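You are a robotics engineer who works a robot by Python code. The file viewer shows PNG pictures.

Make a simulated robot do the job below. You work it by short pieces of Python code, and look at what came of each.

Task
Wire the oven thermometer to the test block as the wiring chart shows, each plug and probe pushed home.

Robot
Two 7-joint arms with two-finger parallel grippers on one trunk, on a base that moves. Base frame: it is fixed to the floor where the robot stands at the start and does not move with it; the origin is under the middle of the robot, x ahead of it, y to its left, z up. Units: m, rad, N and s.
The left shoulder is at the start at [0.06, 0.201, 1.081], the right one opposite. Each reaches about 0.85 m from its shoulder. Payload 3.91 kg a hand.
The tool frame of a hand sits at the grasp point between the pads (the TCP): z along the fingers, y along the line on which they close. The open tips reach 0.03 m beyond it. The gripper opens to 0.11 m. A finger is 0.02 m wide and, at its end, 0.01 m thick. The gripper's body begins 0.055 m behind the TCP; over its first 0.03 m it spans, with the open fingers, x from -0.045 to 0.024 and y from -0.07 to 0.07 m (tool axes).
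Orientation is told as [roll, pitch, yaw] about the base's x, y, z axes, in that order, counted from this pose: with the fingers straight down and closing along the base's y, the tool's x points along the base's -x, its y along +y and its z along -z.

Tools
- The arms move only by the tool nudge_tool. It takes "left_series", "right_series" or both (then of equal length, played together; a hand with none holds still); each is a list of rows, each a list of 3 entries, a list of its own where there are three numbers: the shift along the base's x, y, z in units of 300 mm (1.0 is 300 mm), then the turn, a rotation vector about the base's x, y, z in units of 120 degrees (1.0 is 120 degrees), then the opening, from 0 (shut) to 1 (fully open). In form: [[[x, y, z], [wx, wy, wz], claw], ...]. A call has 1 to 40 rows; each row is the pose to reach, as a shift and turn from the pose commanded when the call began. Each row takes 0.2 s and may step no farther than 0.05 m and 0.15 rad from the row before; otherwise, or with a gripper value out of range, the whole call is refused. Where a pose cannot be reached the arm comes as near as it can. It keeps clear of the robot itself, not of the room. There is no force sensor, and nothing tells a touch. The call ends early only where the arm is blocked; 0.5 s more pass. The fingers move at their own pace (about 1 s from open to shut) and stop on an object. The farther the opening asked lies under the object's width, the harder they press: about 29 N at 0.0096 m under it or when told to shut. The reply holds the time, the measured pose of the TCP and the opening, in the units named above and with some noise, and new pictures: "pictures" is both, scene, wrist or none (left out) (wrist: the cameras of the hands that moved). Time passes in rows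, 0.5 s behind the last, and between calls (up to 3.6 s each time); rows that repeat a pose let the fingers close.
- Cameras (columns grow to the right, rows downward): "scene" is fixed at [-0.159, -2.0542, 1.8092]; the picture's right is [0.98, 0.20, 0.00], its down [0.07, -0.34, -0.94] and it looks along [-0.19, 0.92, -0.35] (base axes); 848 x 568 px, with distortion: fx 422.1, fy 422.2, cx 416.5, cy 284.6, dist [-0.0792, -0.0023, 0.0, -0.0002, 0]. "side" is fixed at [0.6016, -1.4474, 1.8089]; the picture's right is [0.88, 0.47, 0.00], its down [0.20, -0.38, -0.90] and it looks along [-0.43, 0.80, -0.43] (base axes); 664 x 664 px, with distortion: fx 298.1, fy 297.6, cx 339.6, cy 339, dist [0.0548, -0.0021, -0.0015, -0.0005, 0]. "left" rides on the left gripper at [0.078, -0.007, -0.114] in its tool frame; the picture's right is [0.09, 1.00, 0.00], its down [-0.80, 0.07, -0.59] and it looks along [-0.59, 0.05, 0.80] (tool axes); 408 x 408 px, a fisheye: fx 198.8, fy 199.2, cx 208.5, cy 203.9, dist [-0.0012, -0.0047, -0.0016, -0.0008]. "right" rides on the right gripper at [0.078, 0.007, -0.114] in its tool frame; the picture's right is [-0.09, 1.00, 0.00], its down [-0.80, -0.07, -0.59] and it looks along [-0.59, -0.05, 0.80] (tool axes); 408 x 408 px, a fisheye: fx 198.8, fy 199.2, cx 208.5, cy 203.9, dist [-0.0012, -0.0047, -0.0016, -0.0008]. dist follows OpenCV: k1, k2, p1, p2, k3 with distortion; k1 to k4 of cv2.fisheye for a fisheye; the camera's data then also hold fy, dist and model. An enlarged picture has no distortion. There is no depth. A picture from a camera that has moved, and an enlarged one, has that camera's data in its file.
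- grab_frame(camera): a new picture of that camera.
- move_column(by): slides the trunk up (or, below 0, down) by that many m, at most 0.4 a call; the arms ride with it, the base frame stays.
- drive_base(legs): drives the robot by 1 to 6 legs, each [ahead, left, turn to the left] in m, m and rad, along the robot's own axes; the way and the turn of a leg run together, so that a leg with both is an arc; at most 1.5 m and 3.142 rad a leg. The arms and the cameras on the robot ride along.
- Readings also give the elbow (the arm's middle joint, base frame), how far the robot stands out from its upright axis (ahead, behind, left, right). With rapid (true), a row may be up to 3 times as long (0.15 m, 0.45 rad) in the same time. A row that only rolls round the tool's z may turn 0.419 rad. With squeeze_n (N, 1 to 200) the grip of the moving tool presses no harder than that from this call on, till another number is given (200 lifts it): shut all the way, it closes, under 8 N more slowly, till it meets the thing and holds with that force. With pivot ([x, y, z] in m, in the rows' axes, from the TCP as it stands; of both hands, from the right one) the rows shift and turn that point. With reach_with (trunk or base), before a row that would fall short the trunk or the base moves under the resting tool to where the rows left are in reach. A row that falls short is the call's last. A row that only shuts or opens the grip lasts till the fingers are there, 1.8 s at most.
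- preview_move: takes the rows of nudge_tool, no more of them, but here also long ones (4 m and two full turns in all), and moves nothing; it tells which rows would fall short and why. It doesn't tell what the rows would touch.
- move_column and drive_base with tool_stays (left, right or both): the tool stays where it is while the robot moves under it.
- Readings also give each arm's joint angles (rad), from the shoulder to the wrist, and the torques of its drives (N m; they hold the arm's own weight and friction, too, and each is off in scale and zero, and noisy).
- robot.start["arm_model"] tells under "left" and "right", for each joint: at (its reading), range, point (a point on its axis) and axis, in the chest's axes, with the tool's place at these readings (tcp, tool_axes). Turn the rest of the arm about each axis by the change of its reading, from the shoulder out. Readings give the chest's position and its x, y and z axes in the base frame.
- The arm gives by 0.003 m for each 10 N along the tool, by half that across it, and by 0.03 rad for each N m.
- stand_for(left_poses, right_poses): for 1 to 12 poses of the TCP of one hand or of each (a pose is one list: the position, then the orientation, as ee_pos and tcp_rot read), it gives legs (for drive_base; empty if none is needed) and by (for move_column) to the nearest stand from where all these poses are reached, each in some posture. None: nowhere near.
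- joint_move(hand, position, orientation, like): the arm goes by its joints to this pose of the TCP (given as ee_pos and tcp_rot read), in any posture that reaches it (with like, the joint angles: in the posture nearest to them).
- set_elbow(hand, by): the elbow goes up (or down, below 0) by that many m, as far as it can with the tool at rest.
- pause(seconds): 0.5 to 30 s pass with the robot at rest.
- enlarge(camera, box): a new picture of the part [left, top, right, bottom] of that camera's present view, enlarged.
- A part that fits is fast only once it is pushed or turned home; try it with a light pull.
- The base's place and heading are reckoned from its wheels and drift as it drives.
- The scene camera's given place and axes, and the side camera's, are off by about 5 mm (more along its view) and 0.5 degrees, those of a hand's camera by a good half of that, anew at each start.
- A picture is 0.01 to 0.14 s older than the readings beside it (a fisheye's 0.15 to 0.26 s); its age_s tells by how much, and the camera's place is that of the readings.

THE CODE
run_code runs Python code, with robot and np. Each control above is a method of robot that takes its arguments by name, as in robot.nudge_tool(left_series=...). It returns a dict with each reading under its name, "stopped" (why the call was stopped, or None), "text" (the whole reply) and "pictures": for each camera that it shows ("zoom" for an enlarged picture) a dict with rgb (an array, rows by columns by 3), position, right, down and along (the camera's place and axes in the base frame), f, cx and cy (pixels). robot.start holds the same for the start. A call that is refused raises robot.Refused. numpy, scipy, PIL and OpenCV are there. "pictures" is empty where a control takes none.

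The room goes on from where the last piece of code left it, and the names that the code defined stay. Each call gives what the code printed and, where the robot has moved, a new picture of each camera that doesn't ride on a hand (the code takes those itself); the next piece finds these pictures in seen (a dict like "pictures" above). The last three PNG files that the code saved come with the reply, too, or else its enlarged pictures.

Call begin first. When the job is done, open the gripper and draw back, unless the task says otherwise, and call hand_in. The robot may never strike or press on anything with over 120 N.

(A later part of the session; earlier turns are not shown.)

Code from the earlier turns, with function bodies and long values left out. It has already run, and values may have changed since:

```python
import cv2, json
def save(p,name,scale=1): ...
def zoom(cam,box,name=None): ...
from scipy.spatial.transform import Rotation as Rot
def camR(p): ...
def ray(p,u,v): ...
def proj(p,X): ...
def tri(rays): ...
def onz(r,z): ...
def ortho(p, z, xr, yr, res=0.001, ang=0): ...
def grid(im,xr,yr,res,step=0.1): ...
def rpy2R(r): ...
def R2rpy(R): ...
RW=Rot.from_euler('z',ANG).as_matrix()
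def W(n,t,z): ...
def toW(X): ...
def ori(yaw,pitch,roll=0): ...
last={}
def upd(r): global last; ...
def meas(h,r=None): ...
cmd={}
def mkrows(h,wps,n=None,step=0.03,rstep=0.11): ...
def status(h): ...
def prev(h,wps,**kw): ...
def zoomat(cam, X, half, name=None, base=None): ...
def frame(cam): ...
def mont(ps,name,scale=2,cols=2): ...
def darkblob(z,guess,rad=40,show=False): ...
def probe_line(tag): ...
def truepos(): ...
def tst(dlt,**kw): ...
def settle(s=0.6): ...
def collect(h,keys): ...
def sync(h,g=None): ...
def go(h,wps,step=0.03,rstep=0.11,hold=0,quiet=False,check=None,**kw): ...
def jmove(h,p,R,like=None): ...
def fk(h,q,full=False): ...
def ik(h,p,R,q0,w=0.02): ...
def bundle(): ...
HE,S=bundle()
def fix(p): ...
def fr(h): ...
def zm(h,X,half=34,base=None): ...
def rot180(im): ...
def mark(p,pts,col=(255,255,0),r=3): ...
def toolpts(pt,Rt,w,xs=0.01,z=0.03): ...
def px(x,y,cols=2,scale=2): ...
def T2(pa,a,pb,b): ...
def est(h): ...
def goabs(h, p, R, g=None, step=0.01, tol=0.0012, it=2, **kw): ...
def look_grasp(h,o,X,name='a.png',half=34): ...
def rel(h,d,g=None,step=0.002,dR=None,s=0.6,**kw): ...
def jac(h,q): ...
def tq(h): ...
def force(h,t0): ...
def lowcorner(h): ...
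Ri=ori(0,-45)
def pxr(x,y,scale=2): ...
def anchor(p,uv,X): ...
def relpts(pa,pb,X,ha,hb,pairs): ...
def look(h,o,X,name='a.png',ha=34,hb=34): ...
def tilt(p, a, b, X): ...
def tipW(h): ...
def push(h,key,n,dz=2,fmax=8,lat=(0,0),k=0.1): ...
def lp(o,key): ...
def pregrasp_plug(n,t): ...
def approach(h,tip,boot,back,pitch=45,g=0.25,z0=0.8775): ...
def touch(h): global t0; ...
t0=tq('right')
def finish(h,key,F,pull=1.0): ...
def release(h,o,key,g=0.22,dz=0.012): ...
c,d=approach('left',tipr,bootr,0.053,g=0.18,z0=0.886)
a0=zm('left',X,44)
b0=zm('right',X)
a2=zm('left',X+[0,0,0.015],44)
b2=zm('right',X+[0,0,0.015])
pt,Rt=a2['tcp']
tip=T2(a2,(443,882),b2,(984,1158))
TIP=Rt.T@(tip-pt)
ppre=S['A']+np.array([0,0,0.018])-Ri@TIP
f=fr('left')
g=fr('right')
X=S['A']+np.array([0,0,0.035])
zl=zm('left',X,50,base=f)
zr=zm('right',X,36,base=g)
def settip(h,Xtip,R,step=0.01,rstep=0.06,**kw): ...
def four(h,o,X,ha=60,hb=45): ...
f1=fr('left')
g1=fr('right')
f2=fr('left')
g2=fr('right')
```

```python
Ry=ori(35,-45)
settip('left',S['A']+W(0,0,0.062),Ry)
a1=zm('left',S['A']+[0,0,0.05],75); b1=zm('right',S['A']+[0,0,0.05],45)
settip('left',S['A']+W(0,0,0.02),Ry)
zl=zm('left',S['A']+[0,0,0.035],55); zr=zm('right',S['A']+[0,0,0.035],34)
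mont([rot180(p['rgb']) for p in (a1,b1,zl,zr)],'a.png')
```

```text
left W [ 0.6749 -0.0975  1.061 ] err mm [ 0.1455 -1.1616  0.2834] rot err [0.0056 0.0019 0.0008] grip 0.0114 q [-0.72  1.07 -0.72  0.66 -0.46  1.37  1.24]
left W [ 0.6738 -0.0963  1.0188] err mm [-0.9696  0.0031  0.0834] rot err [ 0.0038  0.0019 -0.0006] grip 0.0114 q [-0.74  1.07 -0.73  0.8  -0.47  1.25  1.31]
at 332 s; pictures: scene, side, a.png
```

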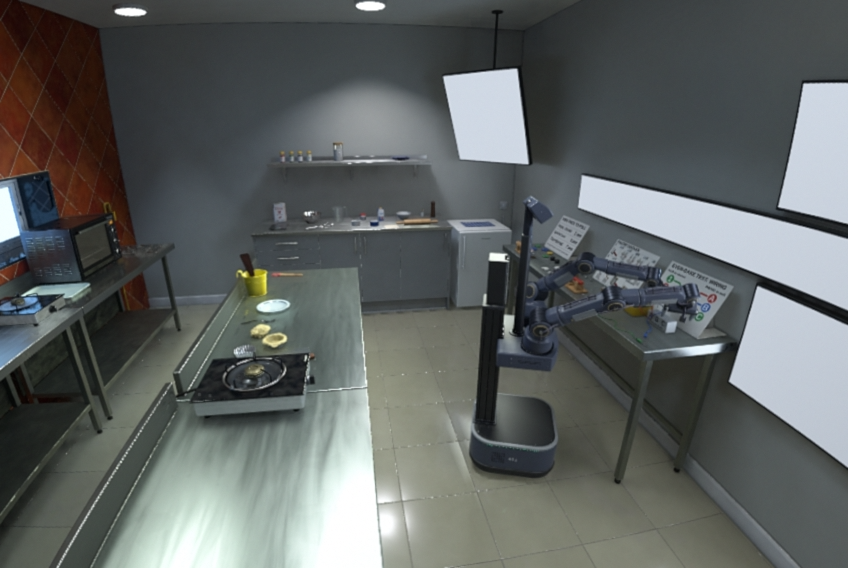

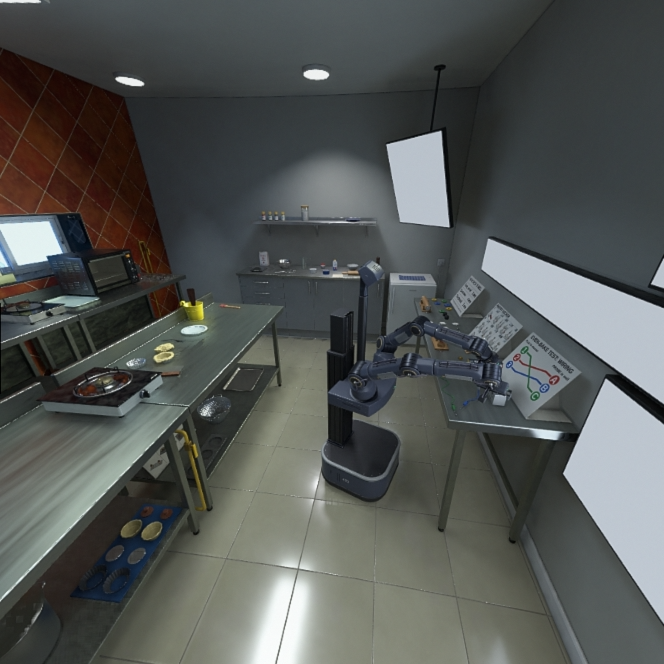

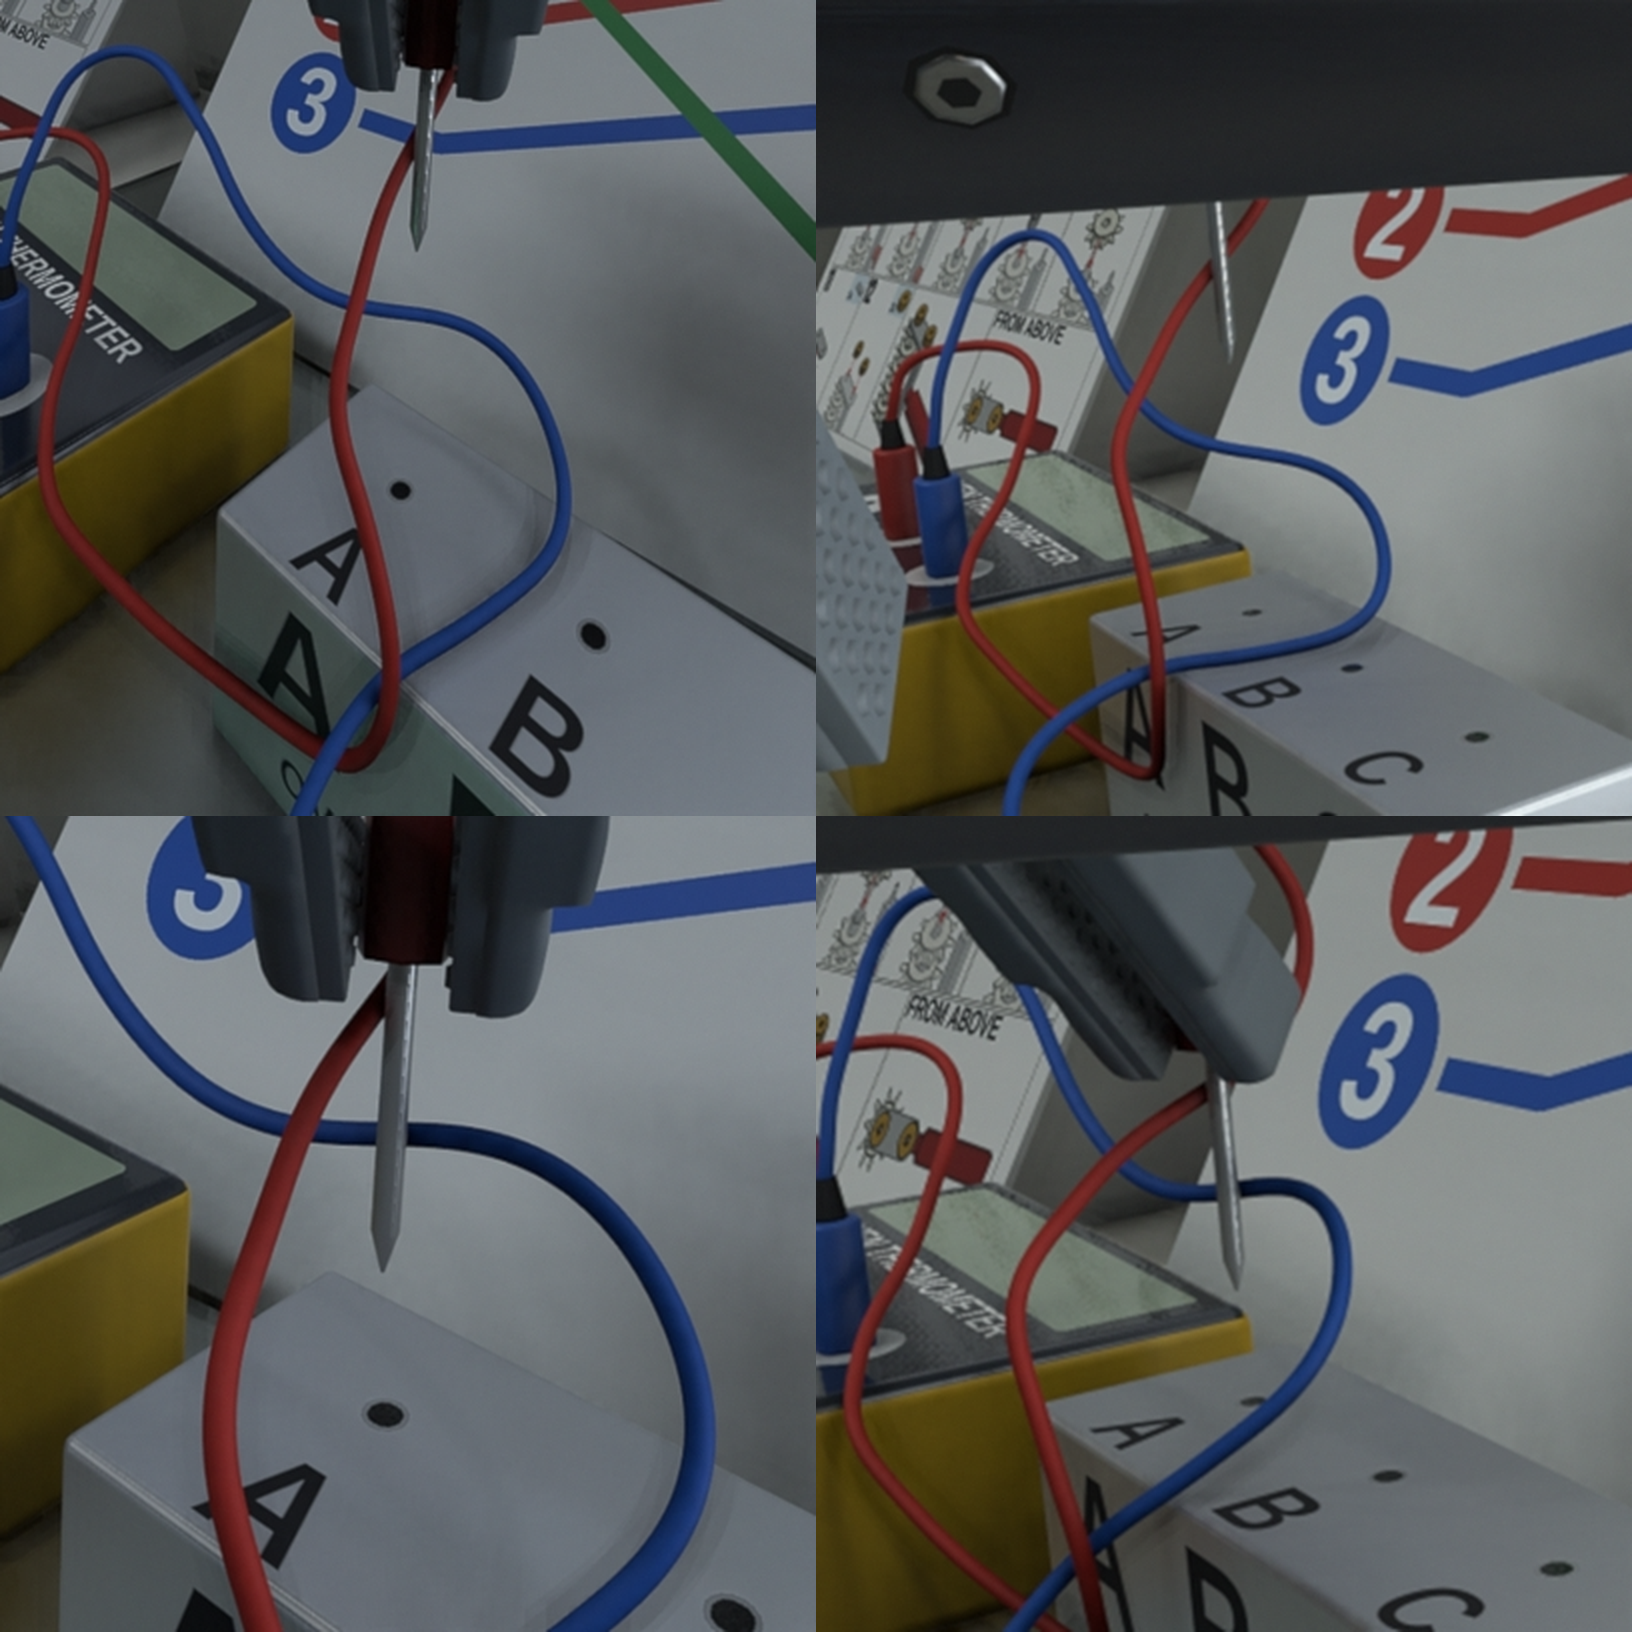

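```python
def relpts2(pa,ka,ha,pb,kb,hb,key,pairs):
    qa=anchor(pa,pxr(*ha),S[ka]); qb=anchor(pb,pxr(*hb),S[kb]); out=[]
    for a,b in pairs:
        P,e=tri([ray(qa,*pxr(*a)),ray(qb,*pxr(*b))]); out.append(toW(P-S[key])*1000); print(np.round(out[-1],2),np.round(e*1000,2))
    return out,qa,qb
o,qa,qb=relpts2(zl,'A',(385,1414),zr,'B',(1389,1476),'A',[((383,1272),(1238,1290))])
def lean(pa,a1,a2,pb,b1,b2):
    ns=[]
    for p,u,v in ((pa,a1,a2),(pb,b1,b2)):
        n=np.cross(ray(p,*pxr(*u))[1],ray(p,*pxr(*v))[1]); ns.append(toW(n/np.linalg.norm(n)))
    ax=np.cross(*ns); ax/=ax[2]; print('lean of top toward n,t (deg)',np.degrees(np.arctan(ax[:2]))); return ax
ax=lean(zl,(383,1272),(403.5,968),zr,(1238,1290),(1215,1082))
def mask(p,col):
    r,g,b=[p['rgb'][...,i].astype(float) for i in range(3)]
    if col=='red': return (r>1.8*g)&(r>1.8*b)&(r>35)
    if col=='blue': return (b>1.5*g)&(b>2*r)&(b>35)
    return (g>1.4*r)&(g>1.3*b)&(g>35)
def cable3d(pa,pts,pb,col,key):
    dt=cv2.distanceTransform(mask(pb,col).astype(np.uint8),cv2.DIST_L2,3)
    for a in pts:
        o_,d_=ray(pa,*pxr(*a)); s=np.arange(0.10,0.27,0.0005); P=o_+s[:,None]*d_
        uv=np.round(proj(pb,P)).astype(int); ok=(uv>=0).all(1)&(uv<408).all(1)
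        val=np.zeros(len(s)); val[ok]=dt[uv[ok,1],uv[ok,0]]
        pk=[i for i in range(1,len(s)-1) if 1.8<val[i]<9 and val[i]>=val[max(0,i-8):i+9].max() and val[i]>val[i-1]]
        print(col,a,[tuple(np.round(toW(P[i]-S[key])*1000).astype(int).tolist()) for i in pk])
cable3d(qa,[(170,1060),(250,1115),(400,1133),(540,1160),(620,1230),(690,1360),(680,1510)],qb,'blue','A')
cable3d(qa,[(380,1005),(340,1045),(295,1130),(245,1280),(220,1440)],qb,'red','A')
```

```text
[-0.62  1.46 20.84] [0.03 0.03]
lean of top toward n,t (deg) [-1.4449 -1.2507]
blue (170, 1060) [(-13, 32, 45), (21, 71, 23)]
blue (250, 1115) [(-13, 16, 43), (-10, 19, 40), (-9, 20, 40), (-5, 24, 37), (-4, 25, 36), (-2, 27, 35)]
blue (400, 1133) [(-35, -26, 62), (31, 24, 22)]
blue (540, 1160) [(-44, -47, 70), (5, -18, 42), (6, -18, 42)]
blue (620, 1230) [(5, -30, 37)]
blue (690, 1360) [(-1, -43, 30)]
blue (680, 1510) [(-11, -48, 20)]
red (380, 1005) []
red (340, 1045) [(-9, 5, 54)]
red (295, 1130) [(-22, -1, 49)]
red (245, 1280) [(-61, -32, 61), (-38, -9, 41)]
red (220, 1440) [(-66, -35, 52), (-47, -16, 31)]
at 332 s; pictures: none, as the robot has not moved
```

```python
go('right',[(W(0.575,-0.385,1.04),ori(55,-42),1.0)])
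def snap(X,ha=80,hb=42): return [rot180(zm('left',X,ha)['rgb']),rot180(zm('right',X,hb)['rgb'])]
XB=S['A']+W(0,-0.025,0.03)
settip('left',S['A']+W(-0.008,-0.015,0.042),ori(25,-45))
settip('left',S['A']+W(0.0,-0.080,0.042),ori(8,-45))
ims=snap(XB)
settip('left',S['A']+W(0.016,-0.085,0.010),ori(8,-45))
ims+=snap(XB)
mont(ims,'a.png')
```

```text
right W [ 0.5774 -0.3851  1.0396] err mm [ 2.3891 -0.1479 -0.4   ] rot err [ 0.0016  0.0007 -0.0006] grip 0.1098 q [ 0.14  0.83  0.2   0.63  0.21  1.48 -1.31]
left W [ 0.6674 -0.1085  1.0401] err mm [ 2.3845 -0.3249 -0.6166] rot err [ 0.0013  0.0022 -0.0032] grip 0.0114 q [-0.78  0.98 -0.69  0.9  -0.49  1.14  1.2 ]
left W [ 0.6697 -0.1673  1.0402] err mm [-1.6304  0.0016 -0.5166] rot err [0.004  0.002  0.0016] grip 0.0114 q [-0.76  0.99 -0.58  0.86 -0.48  1.01  0.99]
left W [ 0.6882 -0.1729  1.0113] err mm [ 0.9423 -0.6042  2.5834] rot err [0.004  0.002  0.0016] grip 0.0114 q [-0.72  1.06 -0.58  0.82 -0.47  0.98  1.01]
at 340 s; pictures: scene, side, a.png
```

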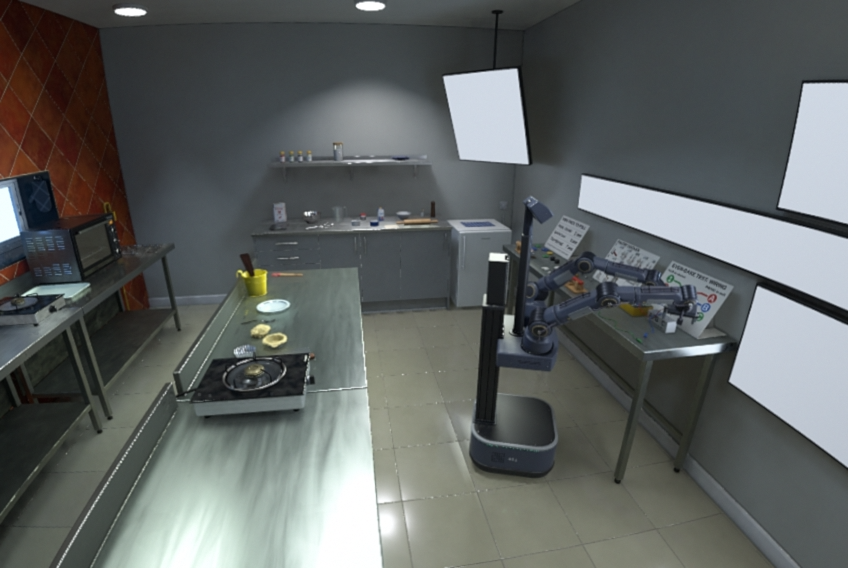

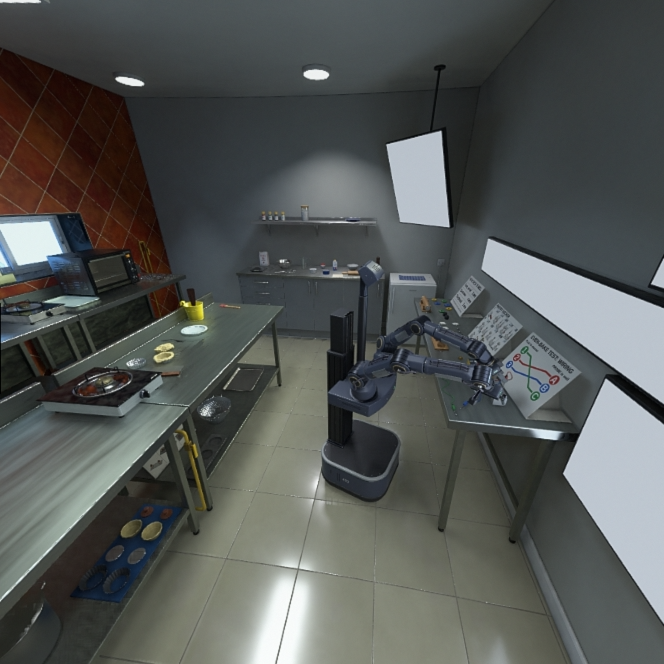

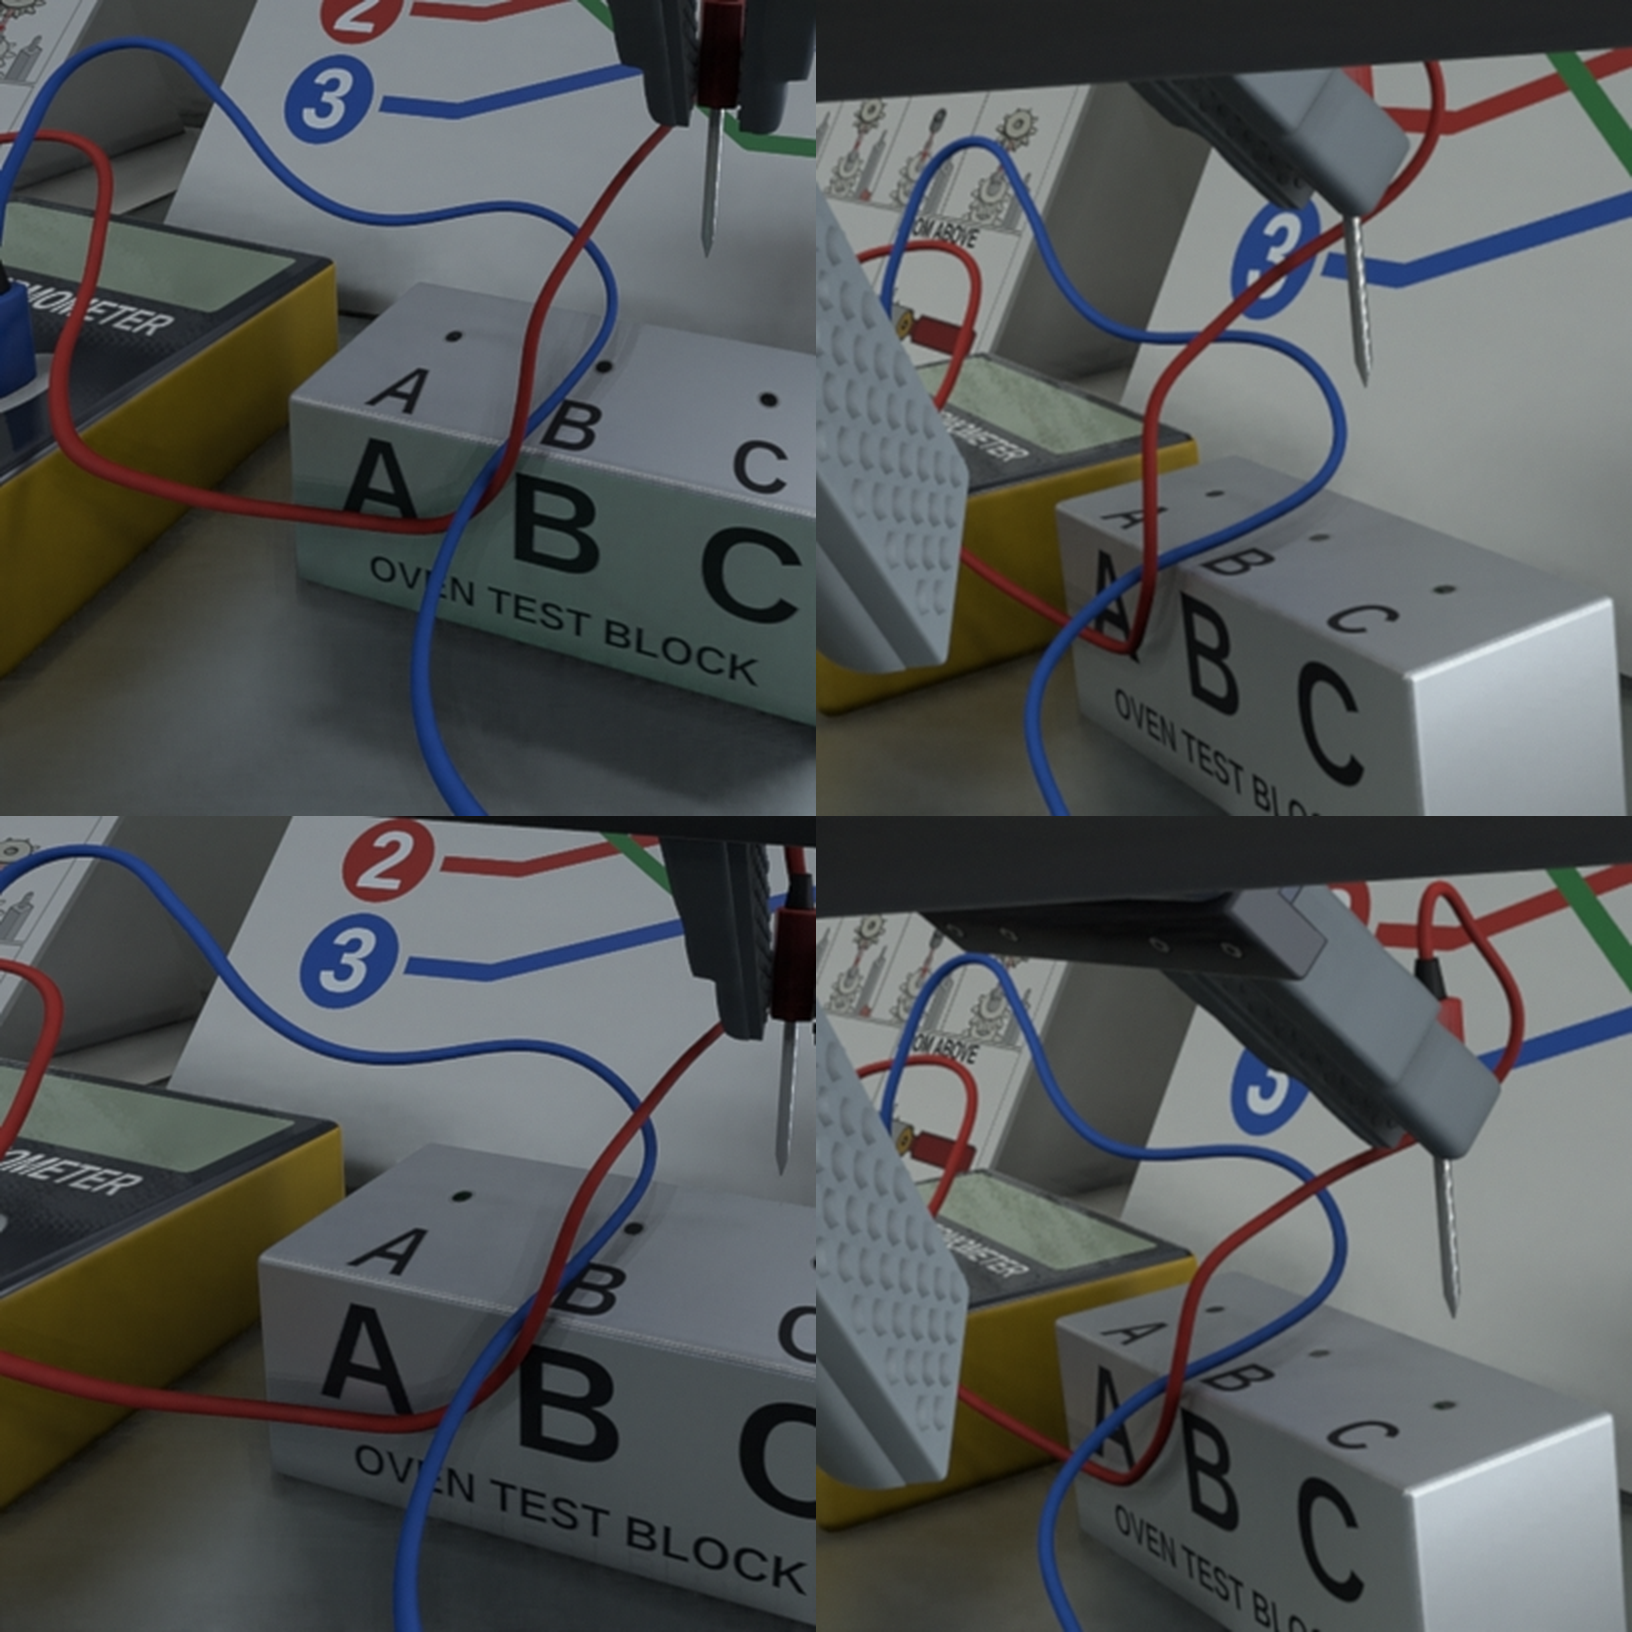

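```python
settip('left',S['A']+W(0.028,-0.07,0.010),ori(8,-45))
settip('left',S['A']+W(0.028,-0.012,0.010),ori(20,-45))
ims=snap(XB)
settip('left',S['A']+W(-0.075,-0.012,0.008),ori(20,-45))
ims+=snap(XB+W(-0.04,0,-0.015))
mont(ims,'a.png')
```

```text
left W [ 0.6992 -0.1576  1.0064] err mm [-0.0575 -0.2981 -2.3166] rot err [0.004  0.002  0.0046] grip 0.0114 q [-0.69  1.04 -0.58  0.83 -0.47  0.95  0.99]
left W [ 0.6994 -0.102   1.01  ] err mm [-0.8559  1.5534  1.2834] rot err [ 0.0002 -0.0006 -0.007 ] grip 0.0114 q [-0.7   1.01 -0.66  0.9  -0.48  1.01  1.12]
left W [ 0.5989 -0.103   1.0078] err mm [1.5947 0.4662 1.0834] rot err [0.0022 0.0002 0.0061] grip 0.0114 q [-0.99  0.86 -0.76  1.32 -0.57  0.93  1.33]
at 347 s; pictures: scene, side, a.png
```

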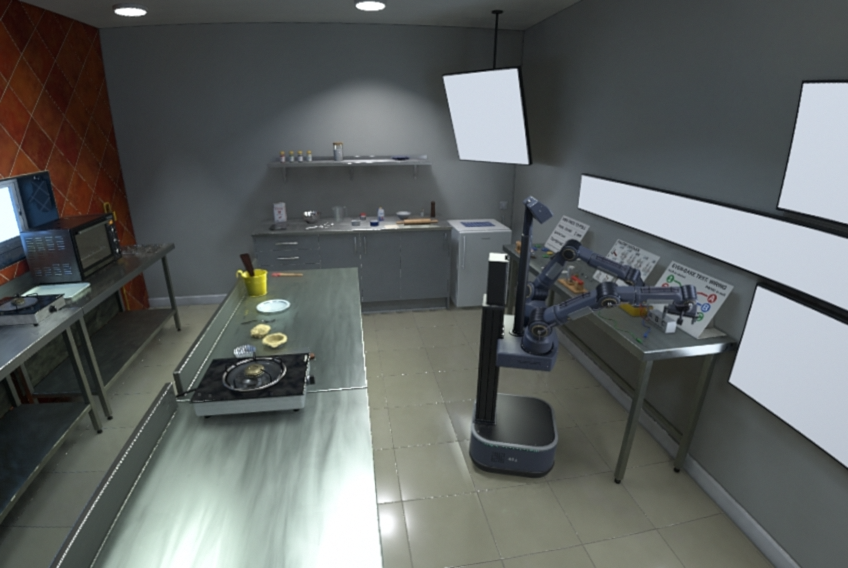

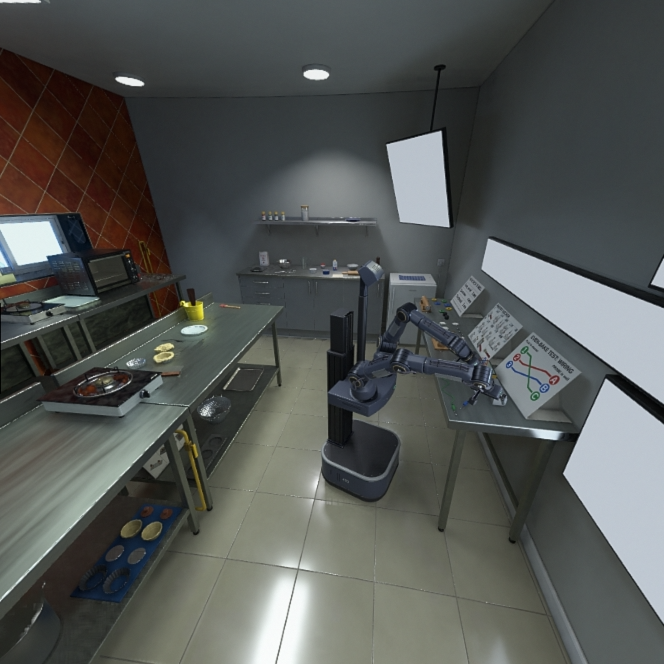

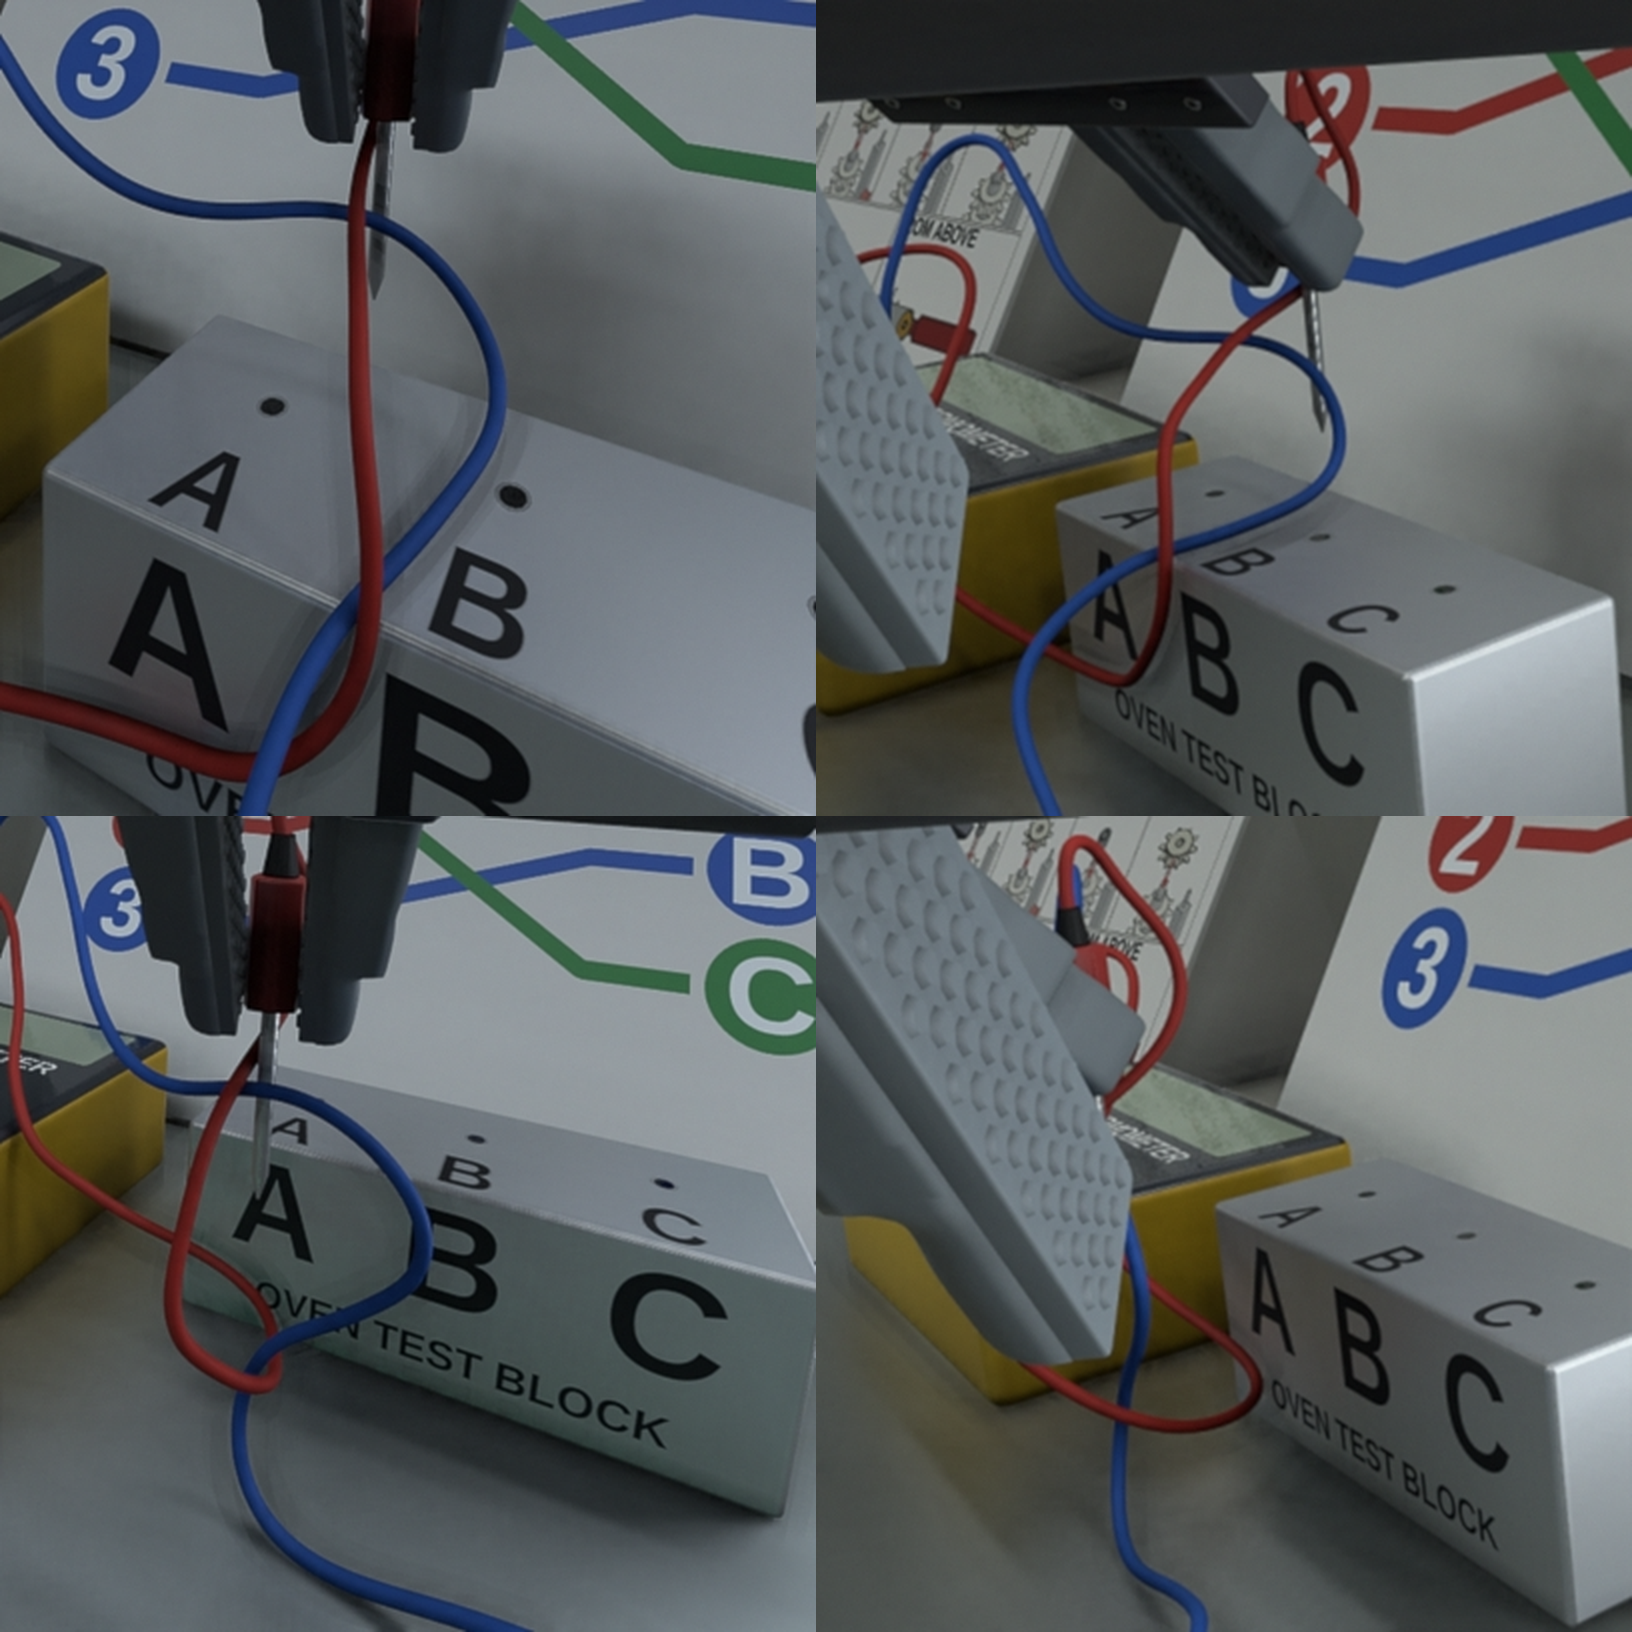

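```python
zq=zm('left',S['A']+W(-0.075,-0.012,0.0),45)
settip('left',S['A']+W(0,0,0.010),ori(30,-45))
go('right',[(W(0.61,-0.325,1.03),ori(64,-42),1.0)],hold=1); settle()
zl=zm('left',S['A']+[0,0,0.025],50); zr=zm('right',S['A']+[0,0,0.025],34)
f=fr('left')
mont([rot180(p['rgb']) for p in (zq,f,zl,zr)],'a.png')
```

```text
left W [ 0.6737 -0.0962  1.0053] err mm [-0.0798 -1.4092 -3.4166] rot err [ 0.0055 -0.001  -0.0013] grip 0.0114 q [-0.76  1.04 -0.73  0.92 -0.48  1.12  1.29]
right W [ 0.6093 -0.3242  1.0311] err mm [-0.6875  0.7951  1.1   ] rot err [ 0.0053  0.004  -0.0056] grip 0.1098 q [ 0.03  0.99  0.21  0.42  0.19  1.59 -1.33]
at 351 s; pictures: scene, side, a.png
```

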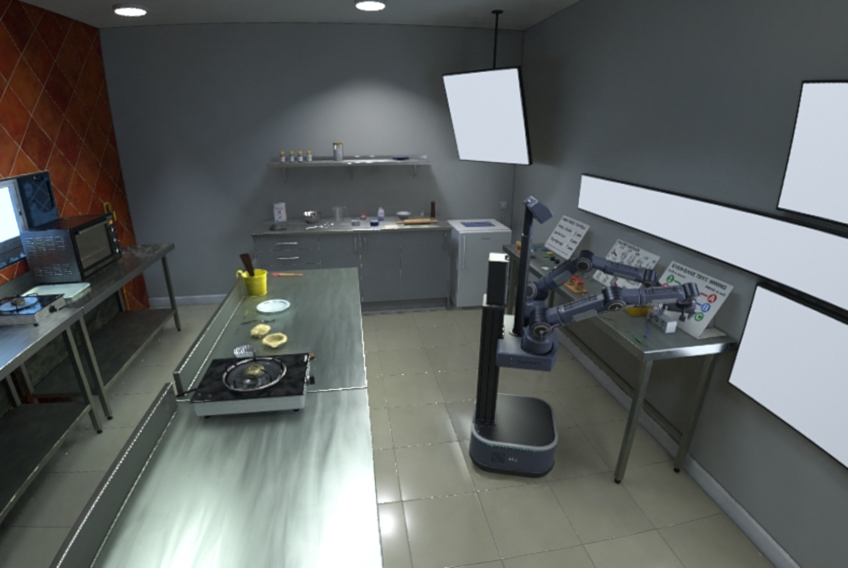

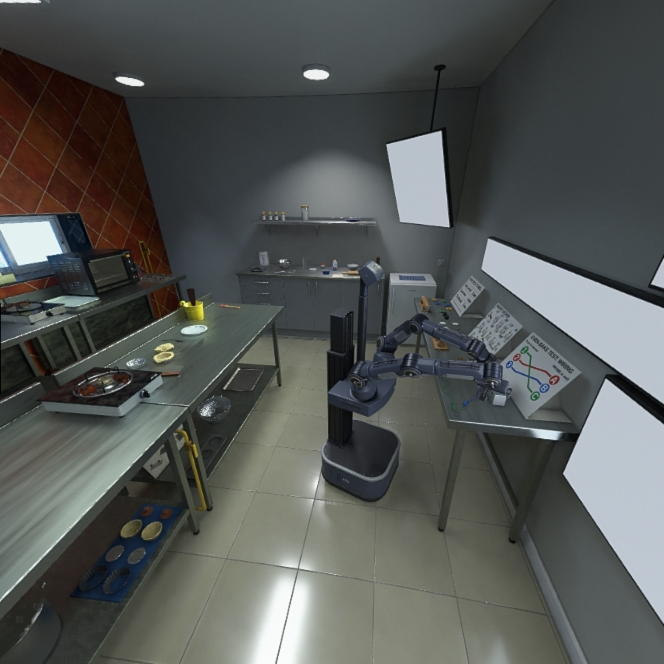

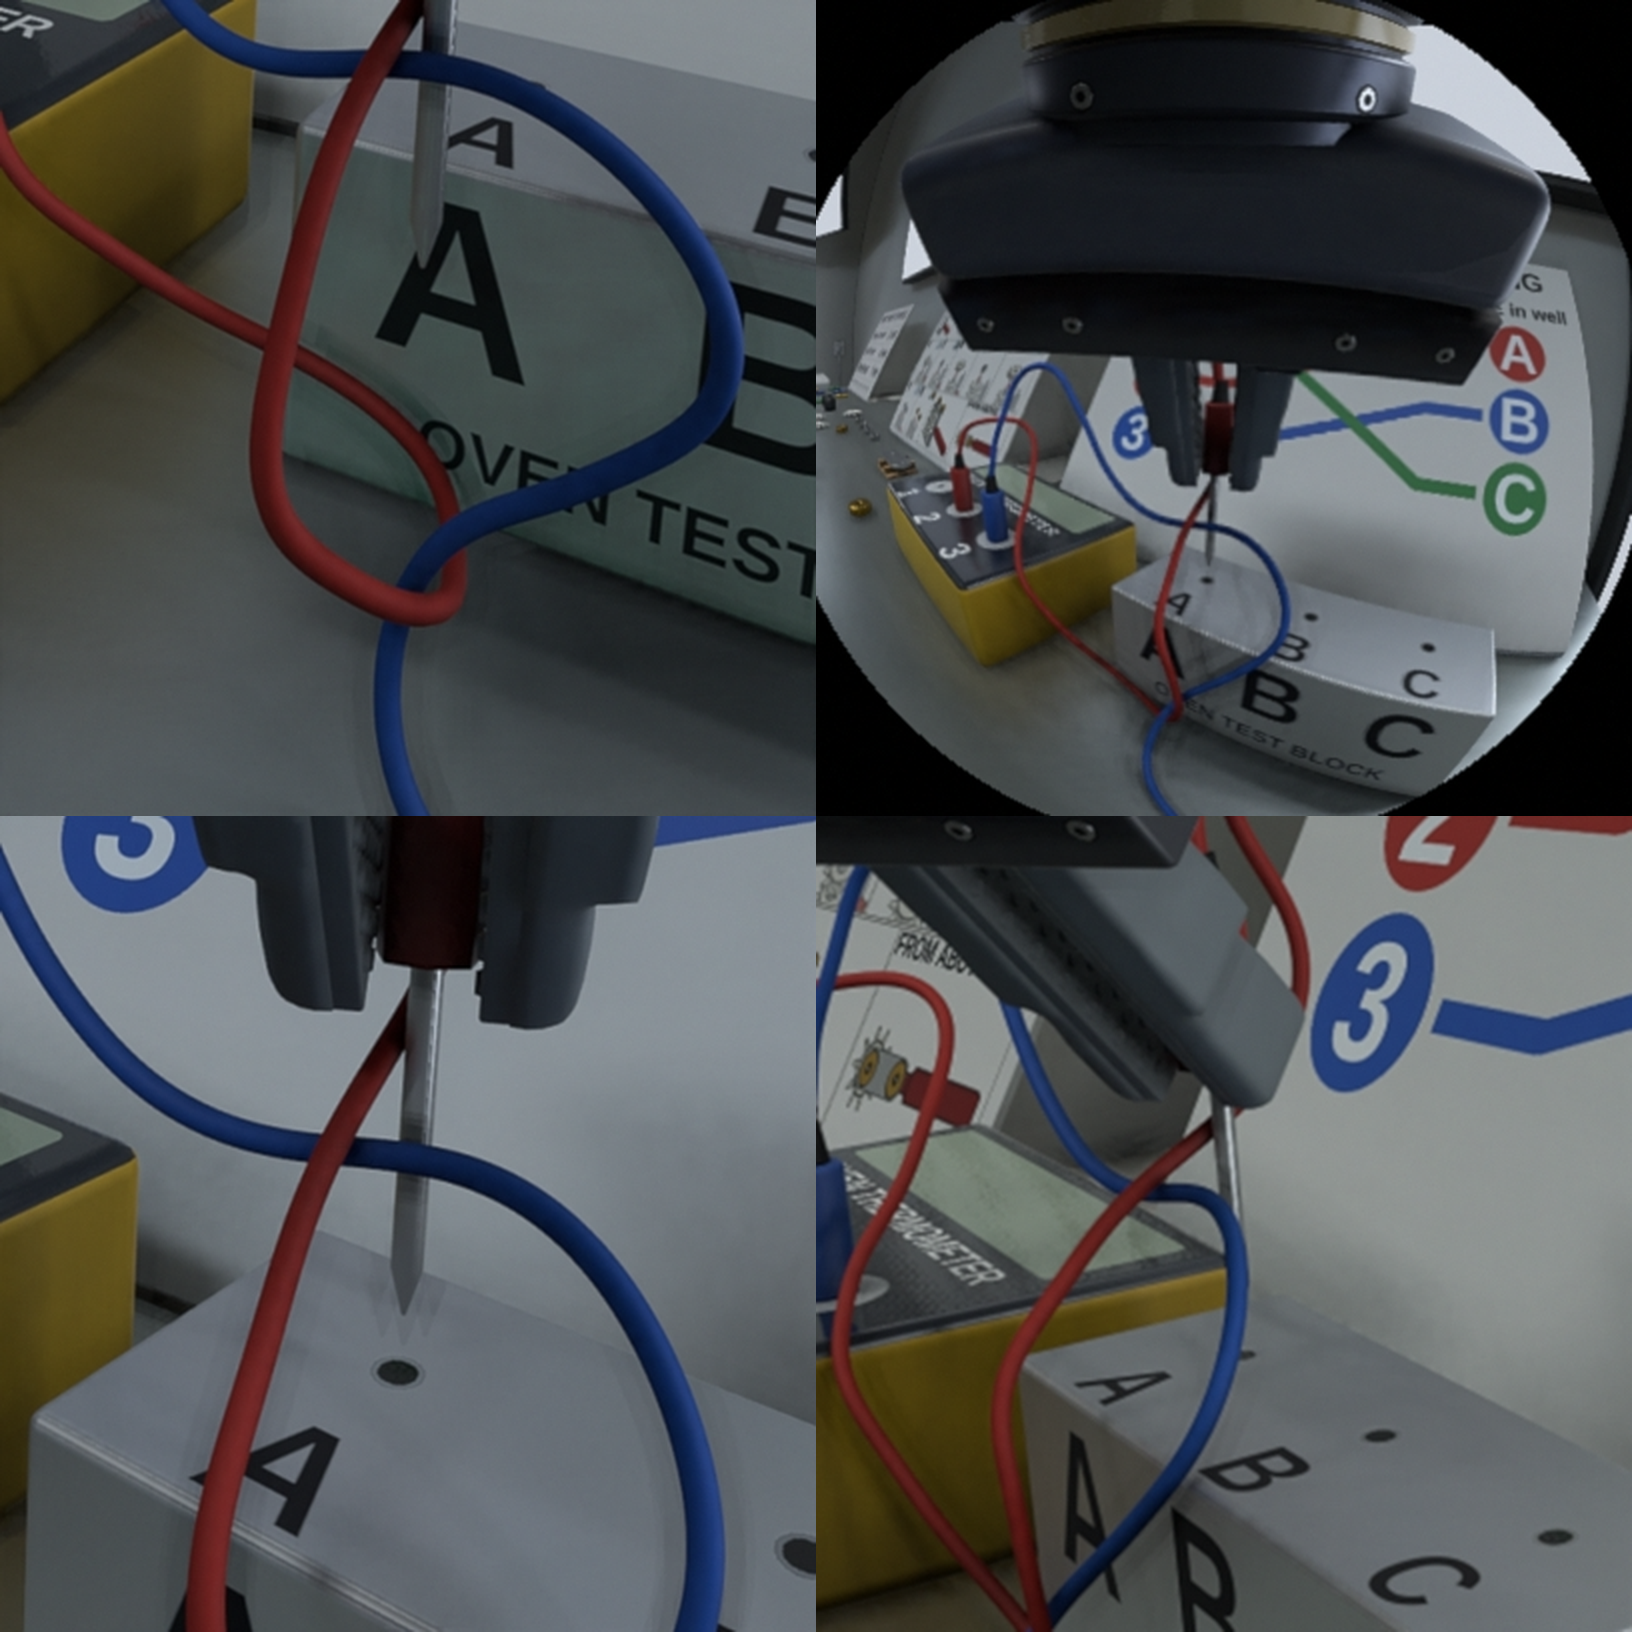

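```python
def straighten(h,ax):
    # turn about the pin's tip so that the measured axis ax (W) becomes vertical
    a=RW@(ax/np.linalg.norm(ax)); w=np.cross(a,[0,0,1.]); dR=Rot.from_rotvec(w).as_matrix()
    tipc=cmd[h][0]+cmd[h][1]@TIP; R=dR@cmd[h][1]
    go(h,[(tipc-R@TIP,R,None)],step=0.002,rstep=0.01,quiet=True); settle()
# lean measured at yaw 35, now at yaw 30: near enough
straighten('left',ax)
go('right',[(W(0.565,-0.31,1.03),ori(58,-42),1.0)],hold=1); settle()
zl=zm('left',S['A']+W(0,-0.012,0.02),46); zr=zm('right',S['A']+[0,0,0.02],34)
mont([rot180(p['rgb']) for p in (zl,zr)],'a.png')
```

```text
right W [ 0.5662 -0.3081  1.0315] err mm [1.2115 1.8996 1.5   ] rot err [-0.      0.     -0.0063] grip 0.1098 q [ 0.07  0.71  0.21  0.94  0.21  1.28 -1.29]
at 355 s; pictures: scene, side, a.png
```

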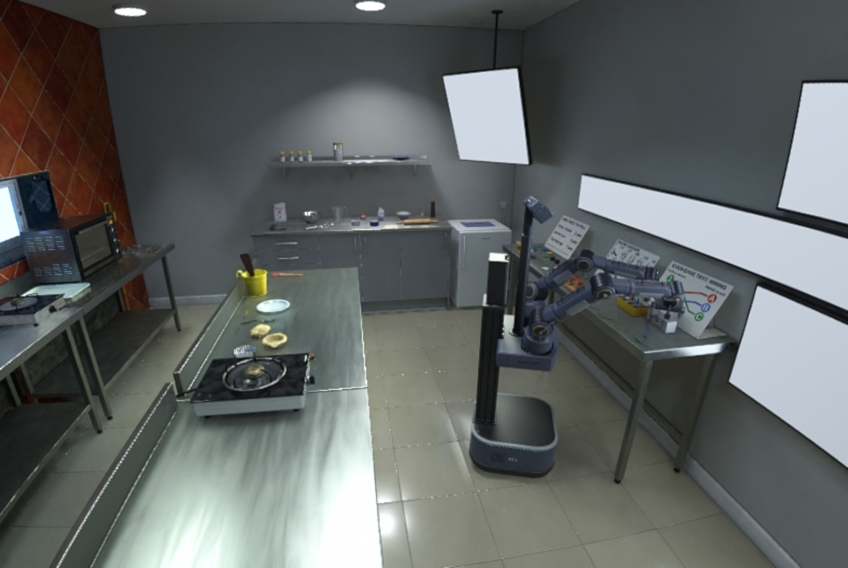

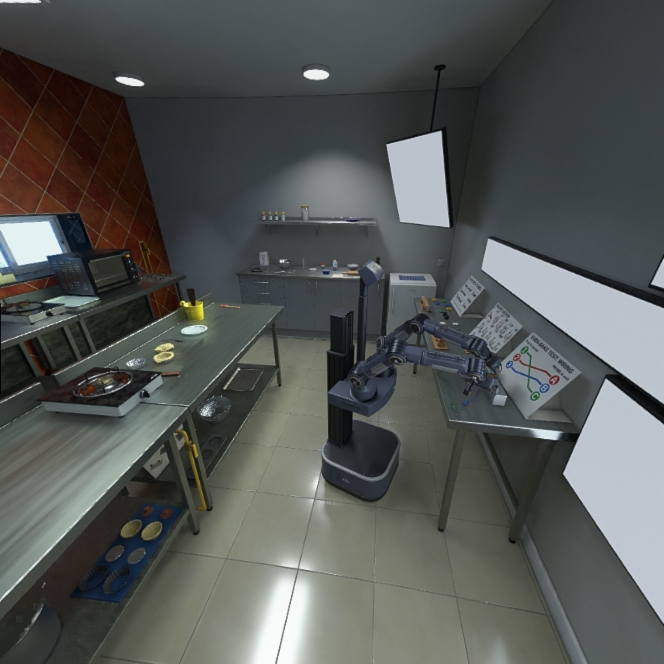

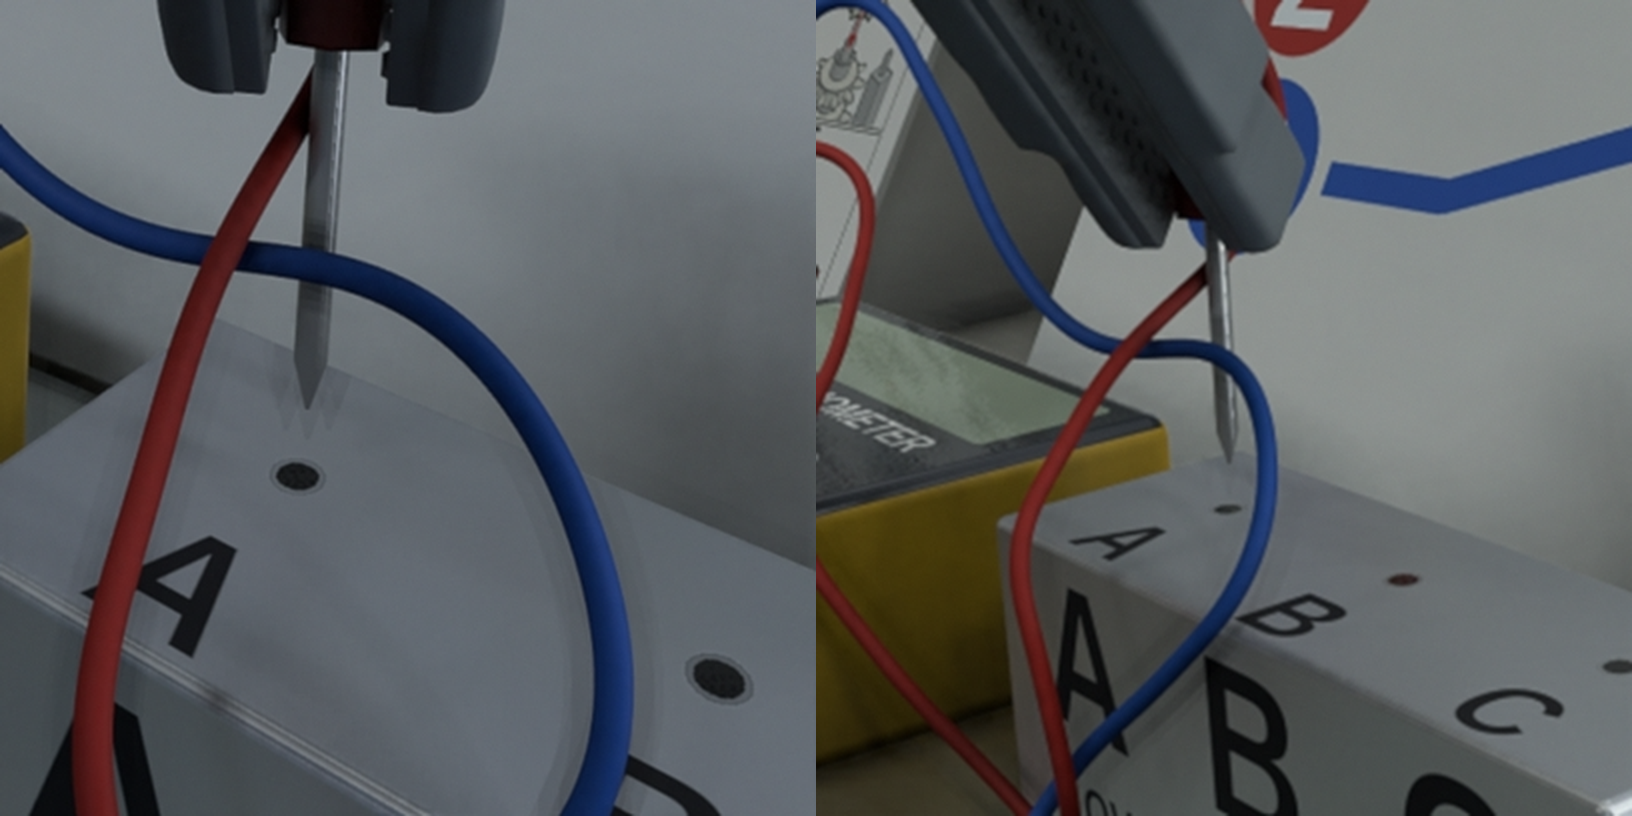

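```python
o,qa,qb=relpts2(zl,'A',(297,476),zr,'A',(1227,509),'A',[((307,409),(1229,463))])
ax=lean(zl,(307,409),(331.5,53),zr,(1229,463),(1215.5,235))
cable3d(qa,[(120,232),(200,252),(300,262),(400,295),(500,390),(580,530),(612,680)],qb,'blue','A')
cable3d(qa,[(295,125),(260,185),(225,250),(170,400),(115,590)],qb,'red','A')
rel('left',(-o[0][0],-o[0][1],-(o[0][2]-2.5)),step=0.001); t0=tq('left')
zl,zr=look('left','right',S['A']+[0,0,0.012])
```

```text
[ 1.01 -0.11  8.29] [0.1 0.1]
lean of top toward n,t (deg) [2.1643 1.7501]
blue (120, 232) [(-34, -1, 44), (-33, 0, 44), (-33, 0, 43), (-26, 6, 39), (-23, 9, 36), (-21, 11, 35), (-19, 12, 34), (-18, 13, 33), (-17, 14, 32), (-15, 15, 31)]
blue (200, 252) [(-43, -17, 52), (-9, 9, 29), (37, 44, -2)]
blue (300, 262) [(-10, -5, 33), (13, 10, 18)]
blue (400, 295) [(-8, -16, 33), (-7, -15, 31)]
blue (500, 390) [(-34, -39, 44), (-11, -29, 29)]
blue (580, 530) [(-17, -41, 23)]
blue (612, 680) [(-23, -47, 15)]
red (295, 125) []
red (260, 185) [(-7, 3, 38)]
red (225, 250) [(-15, 2, 34)]
red (170, 400) [(-28, -3, 25)]
red (115, 590) [(-41, -8, 15)]
at 357 s; pictures: scene, side, a.png
```

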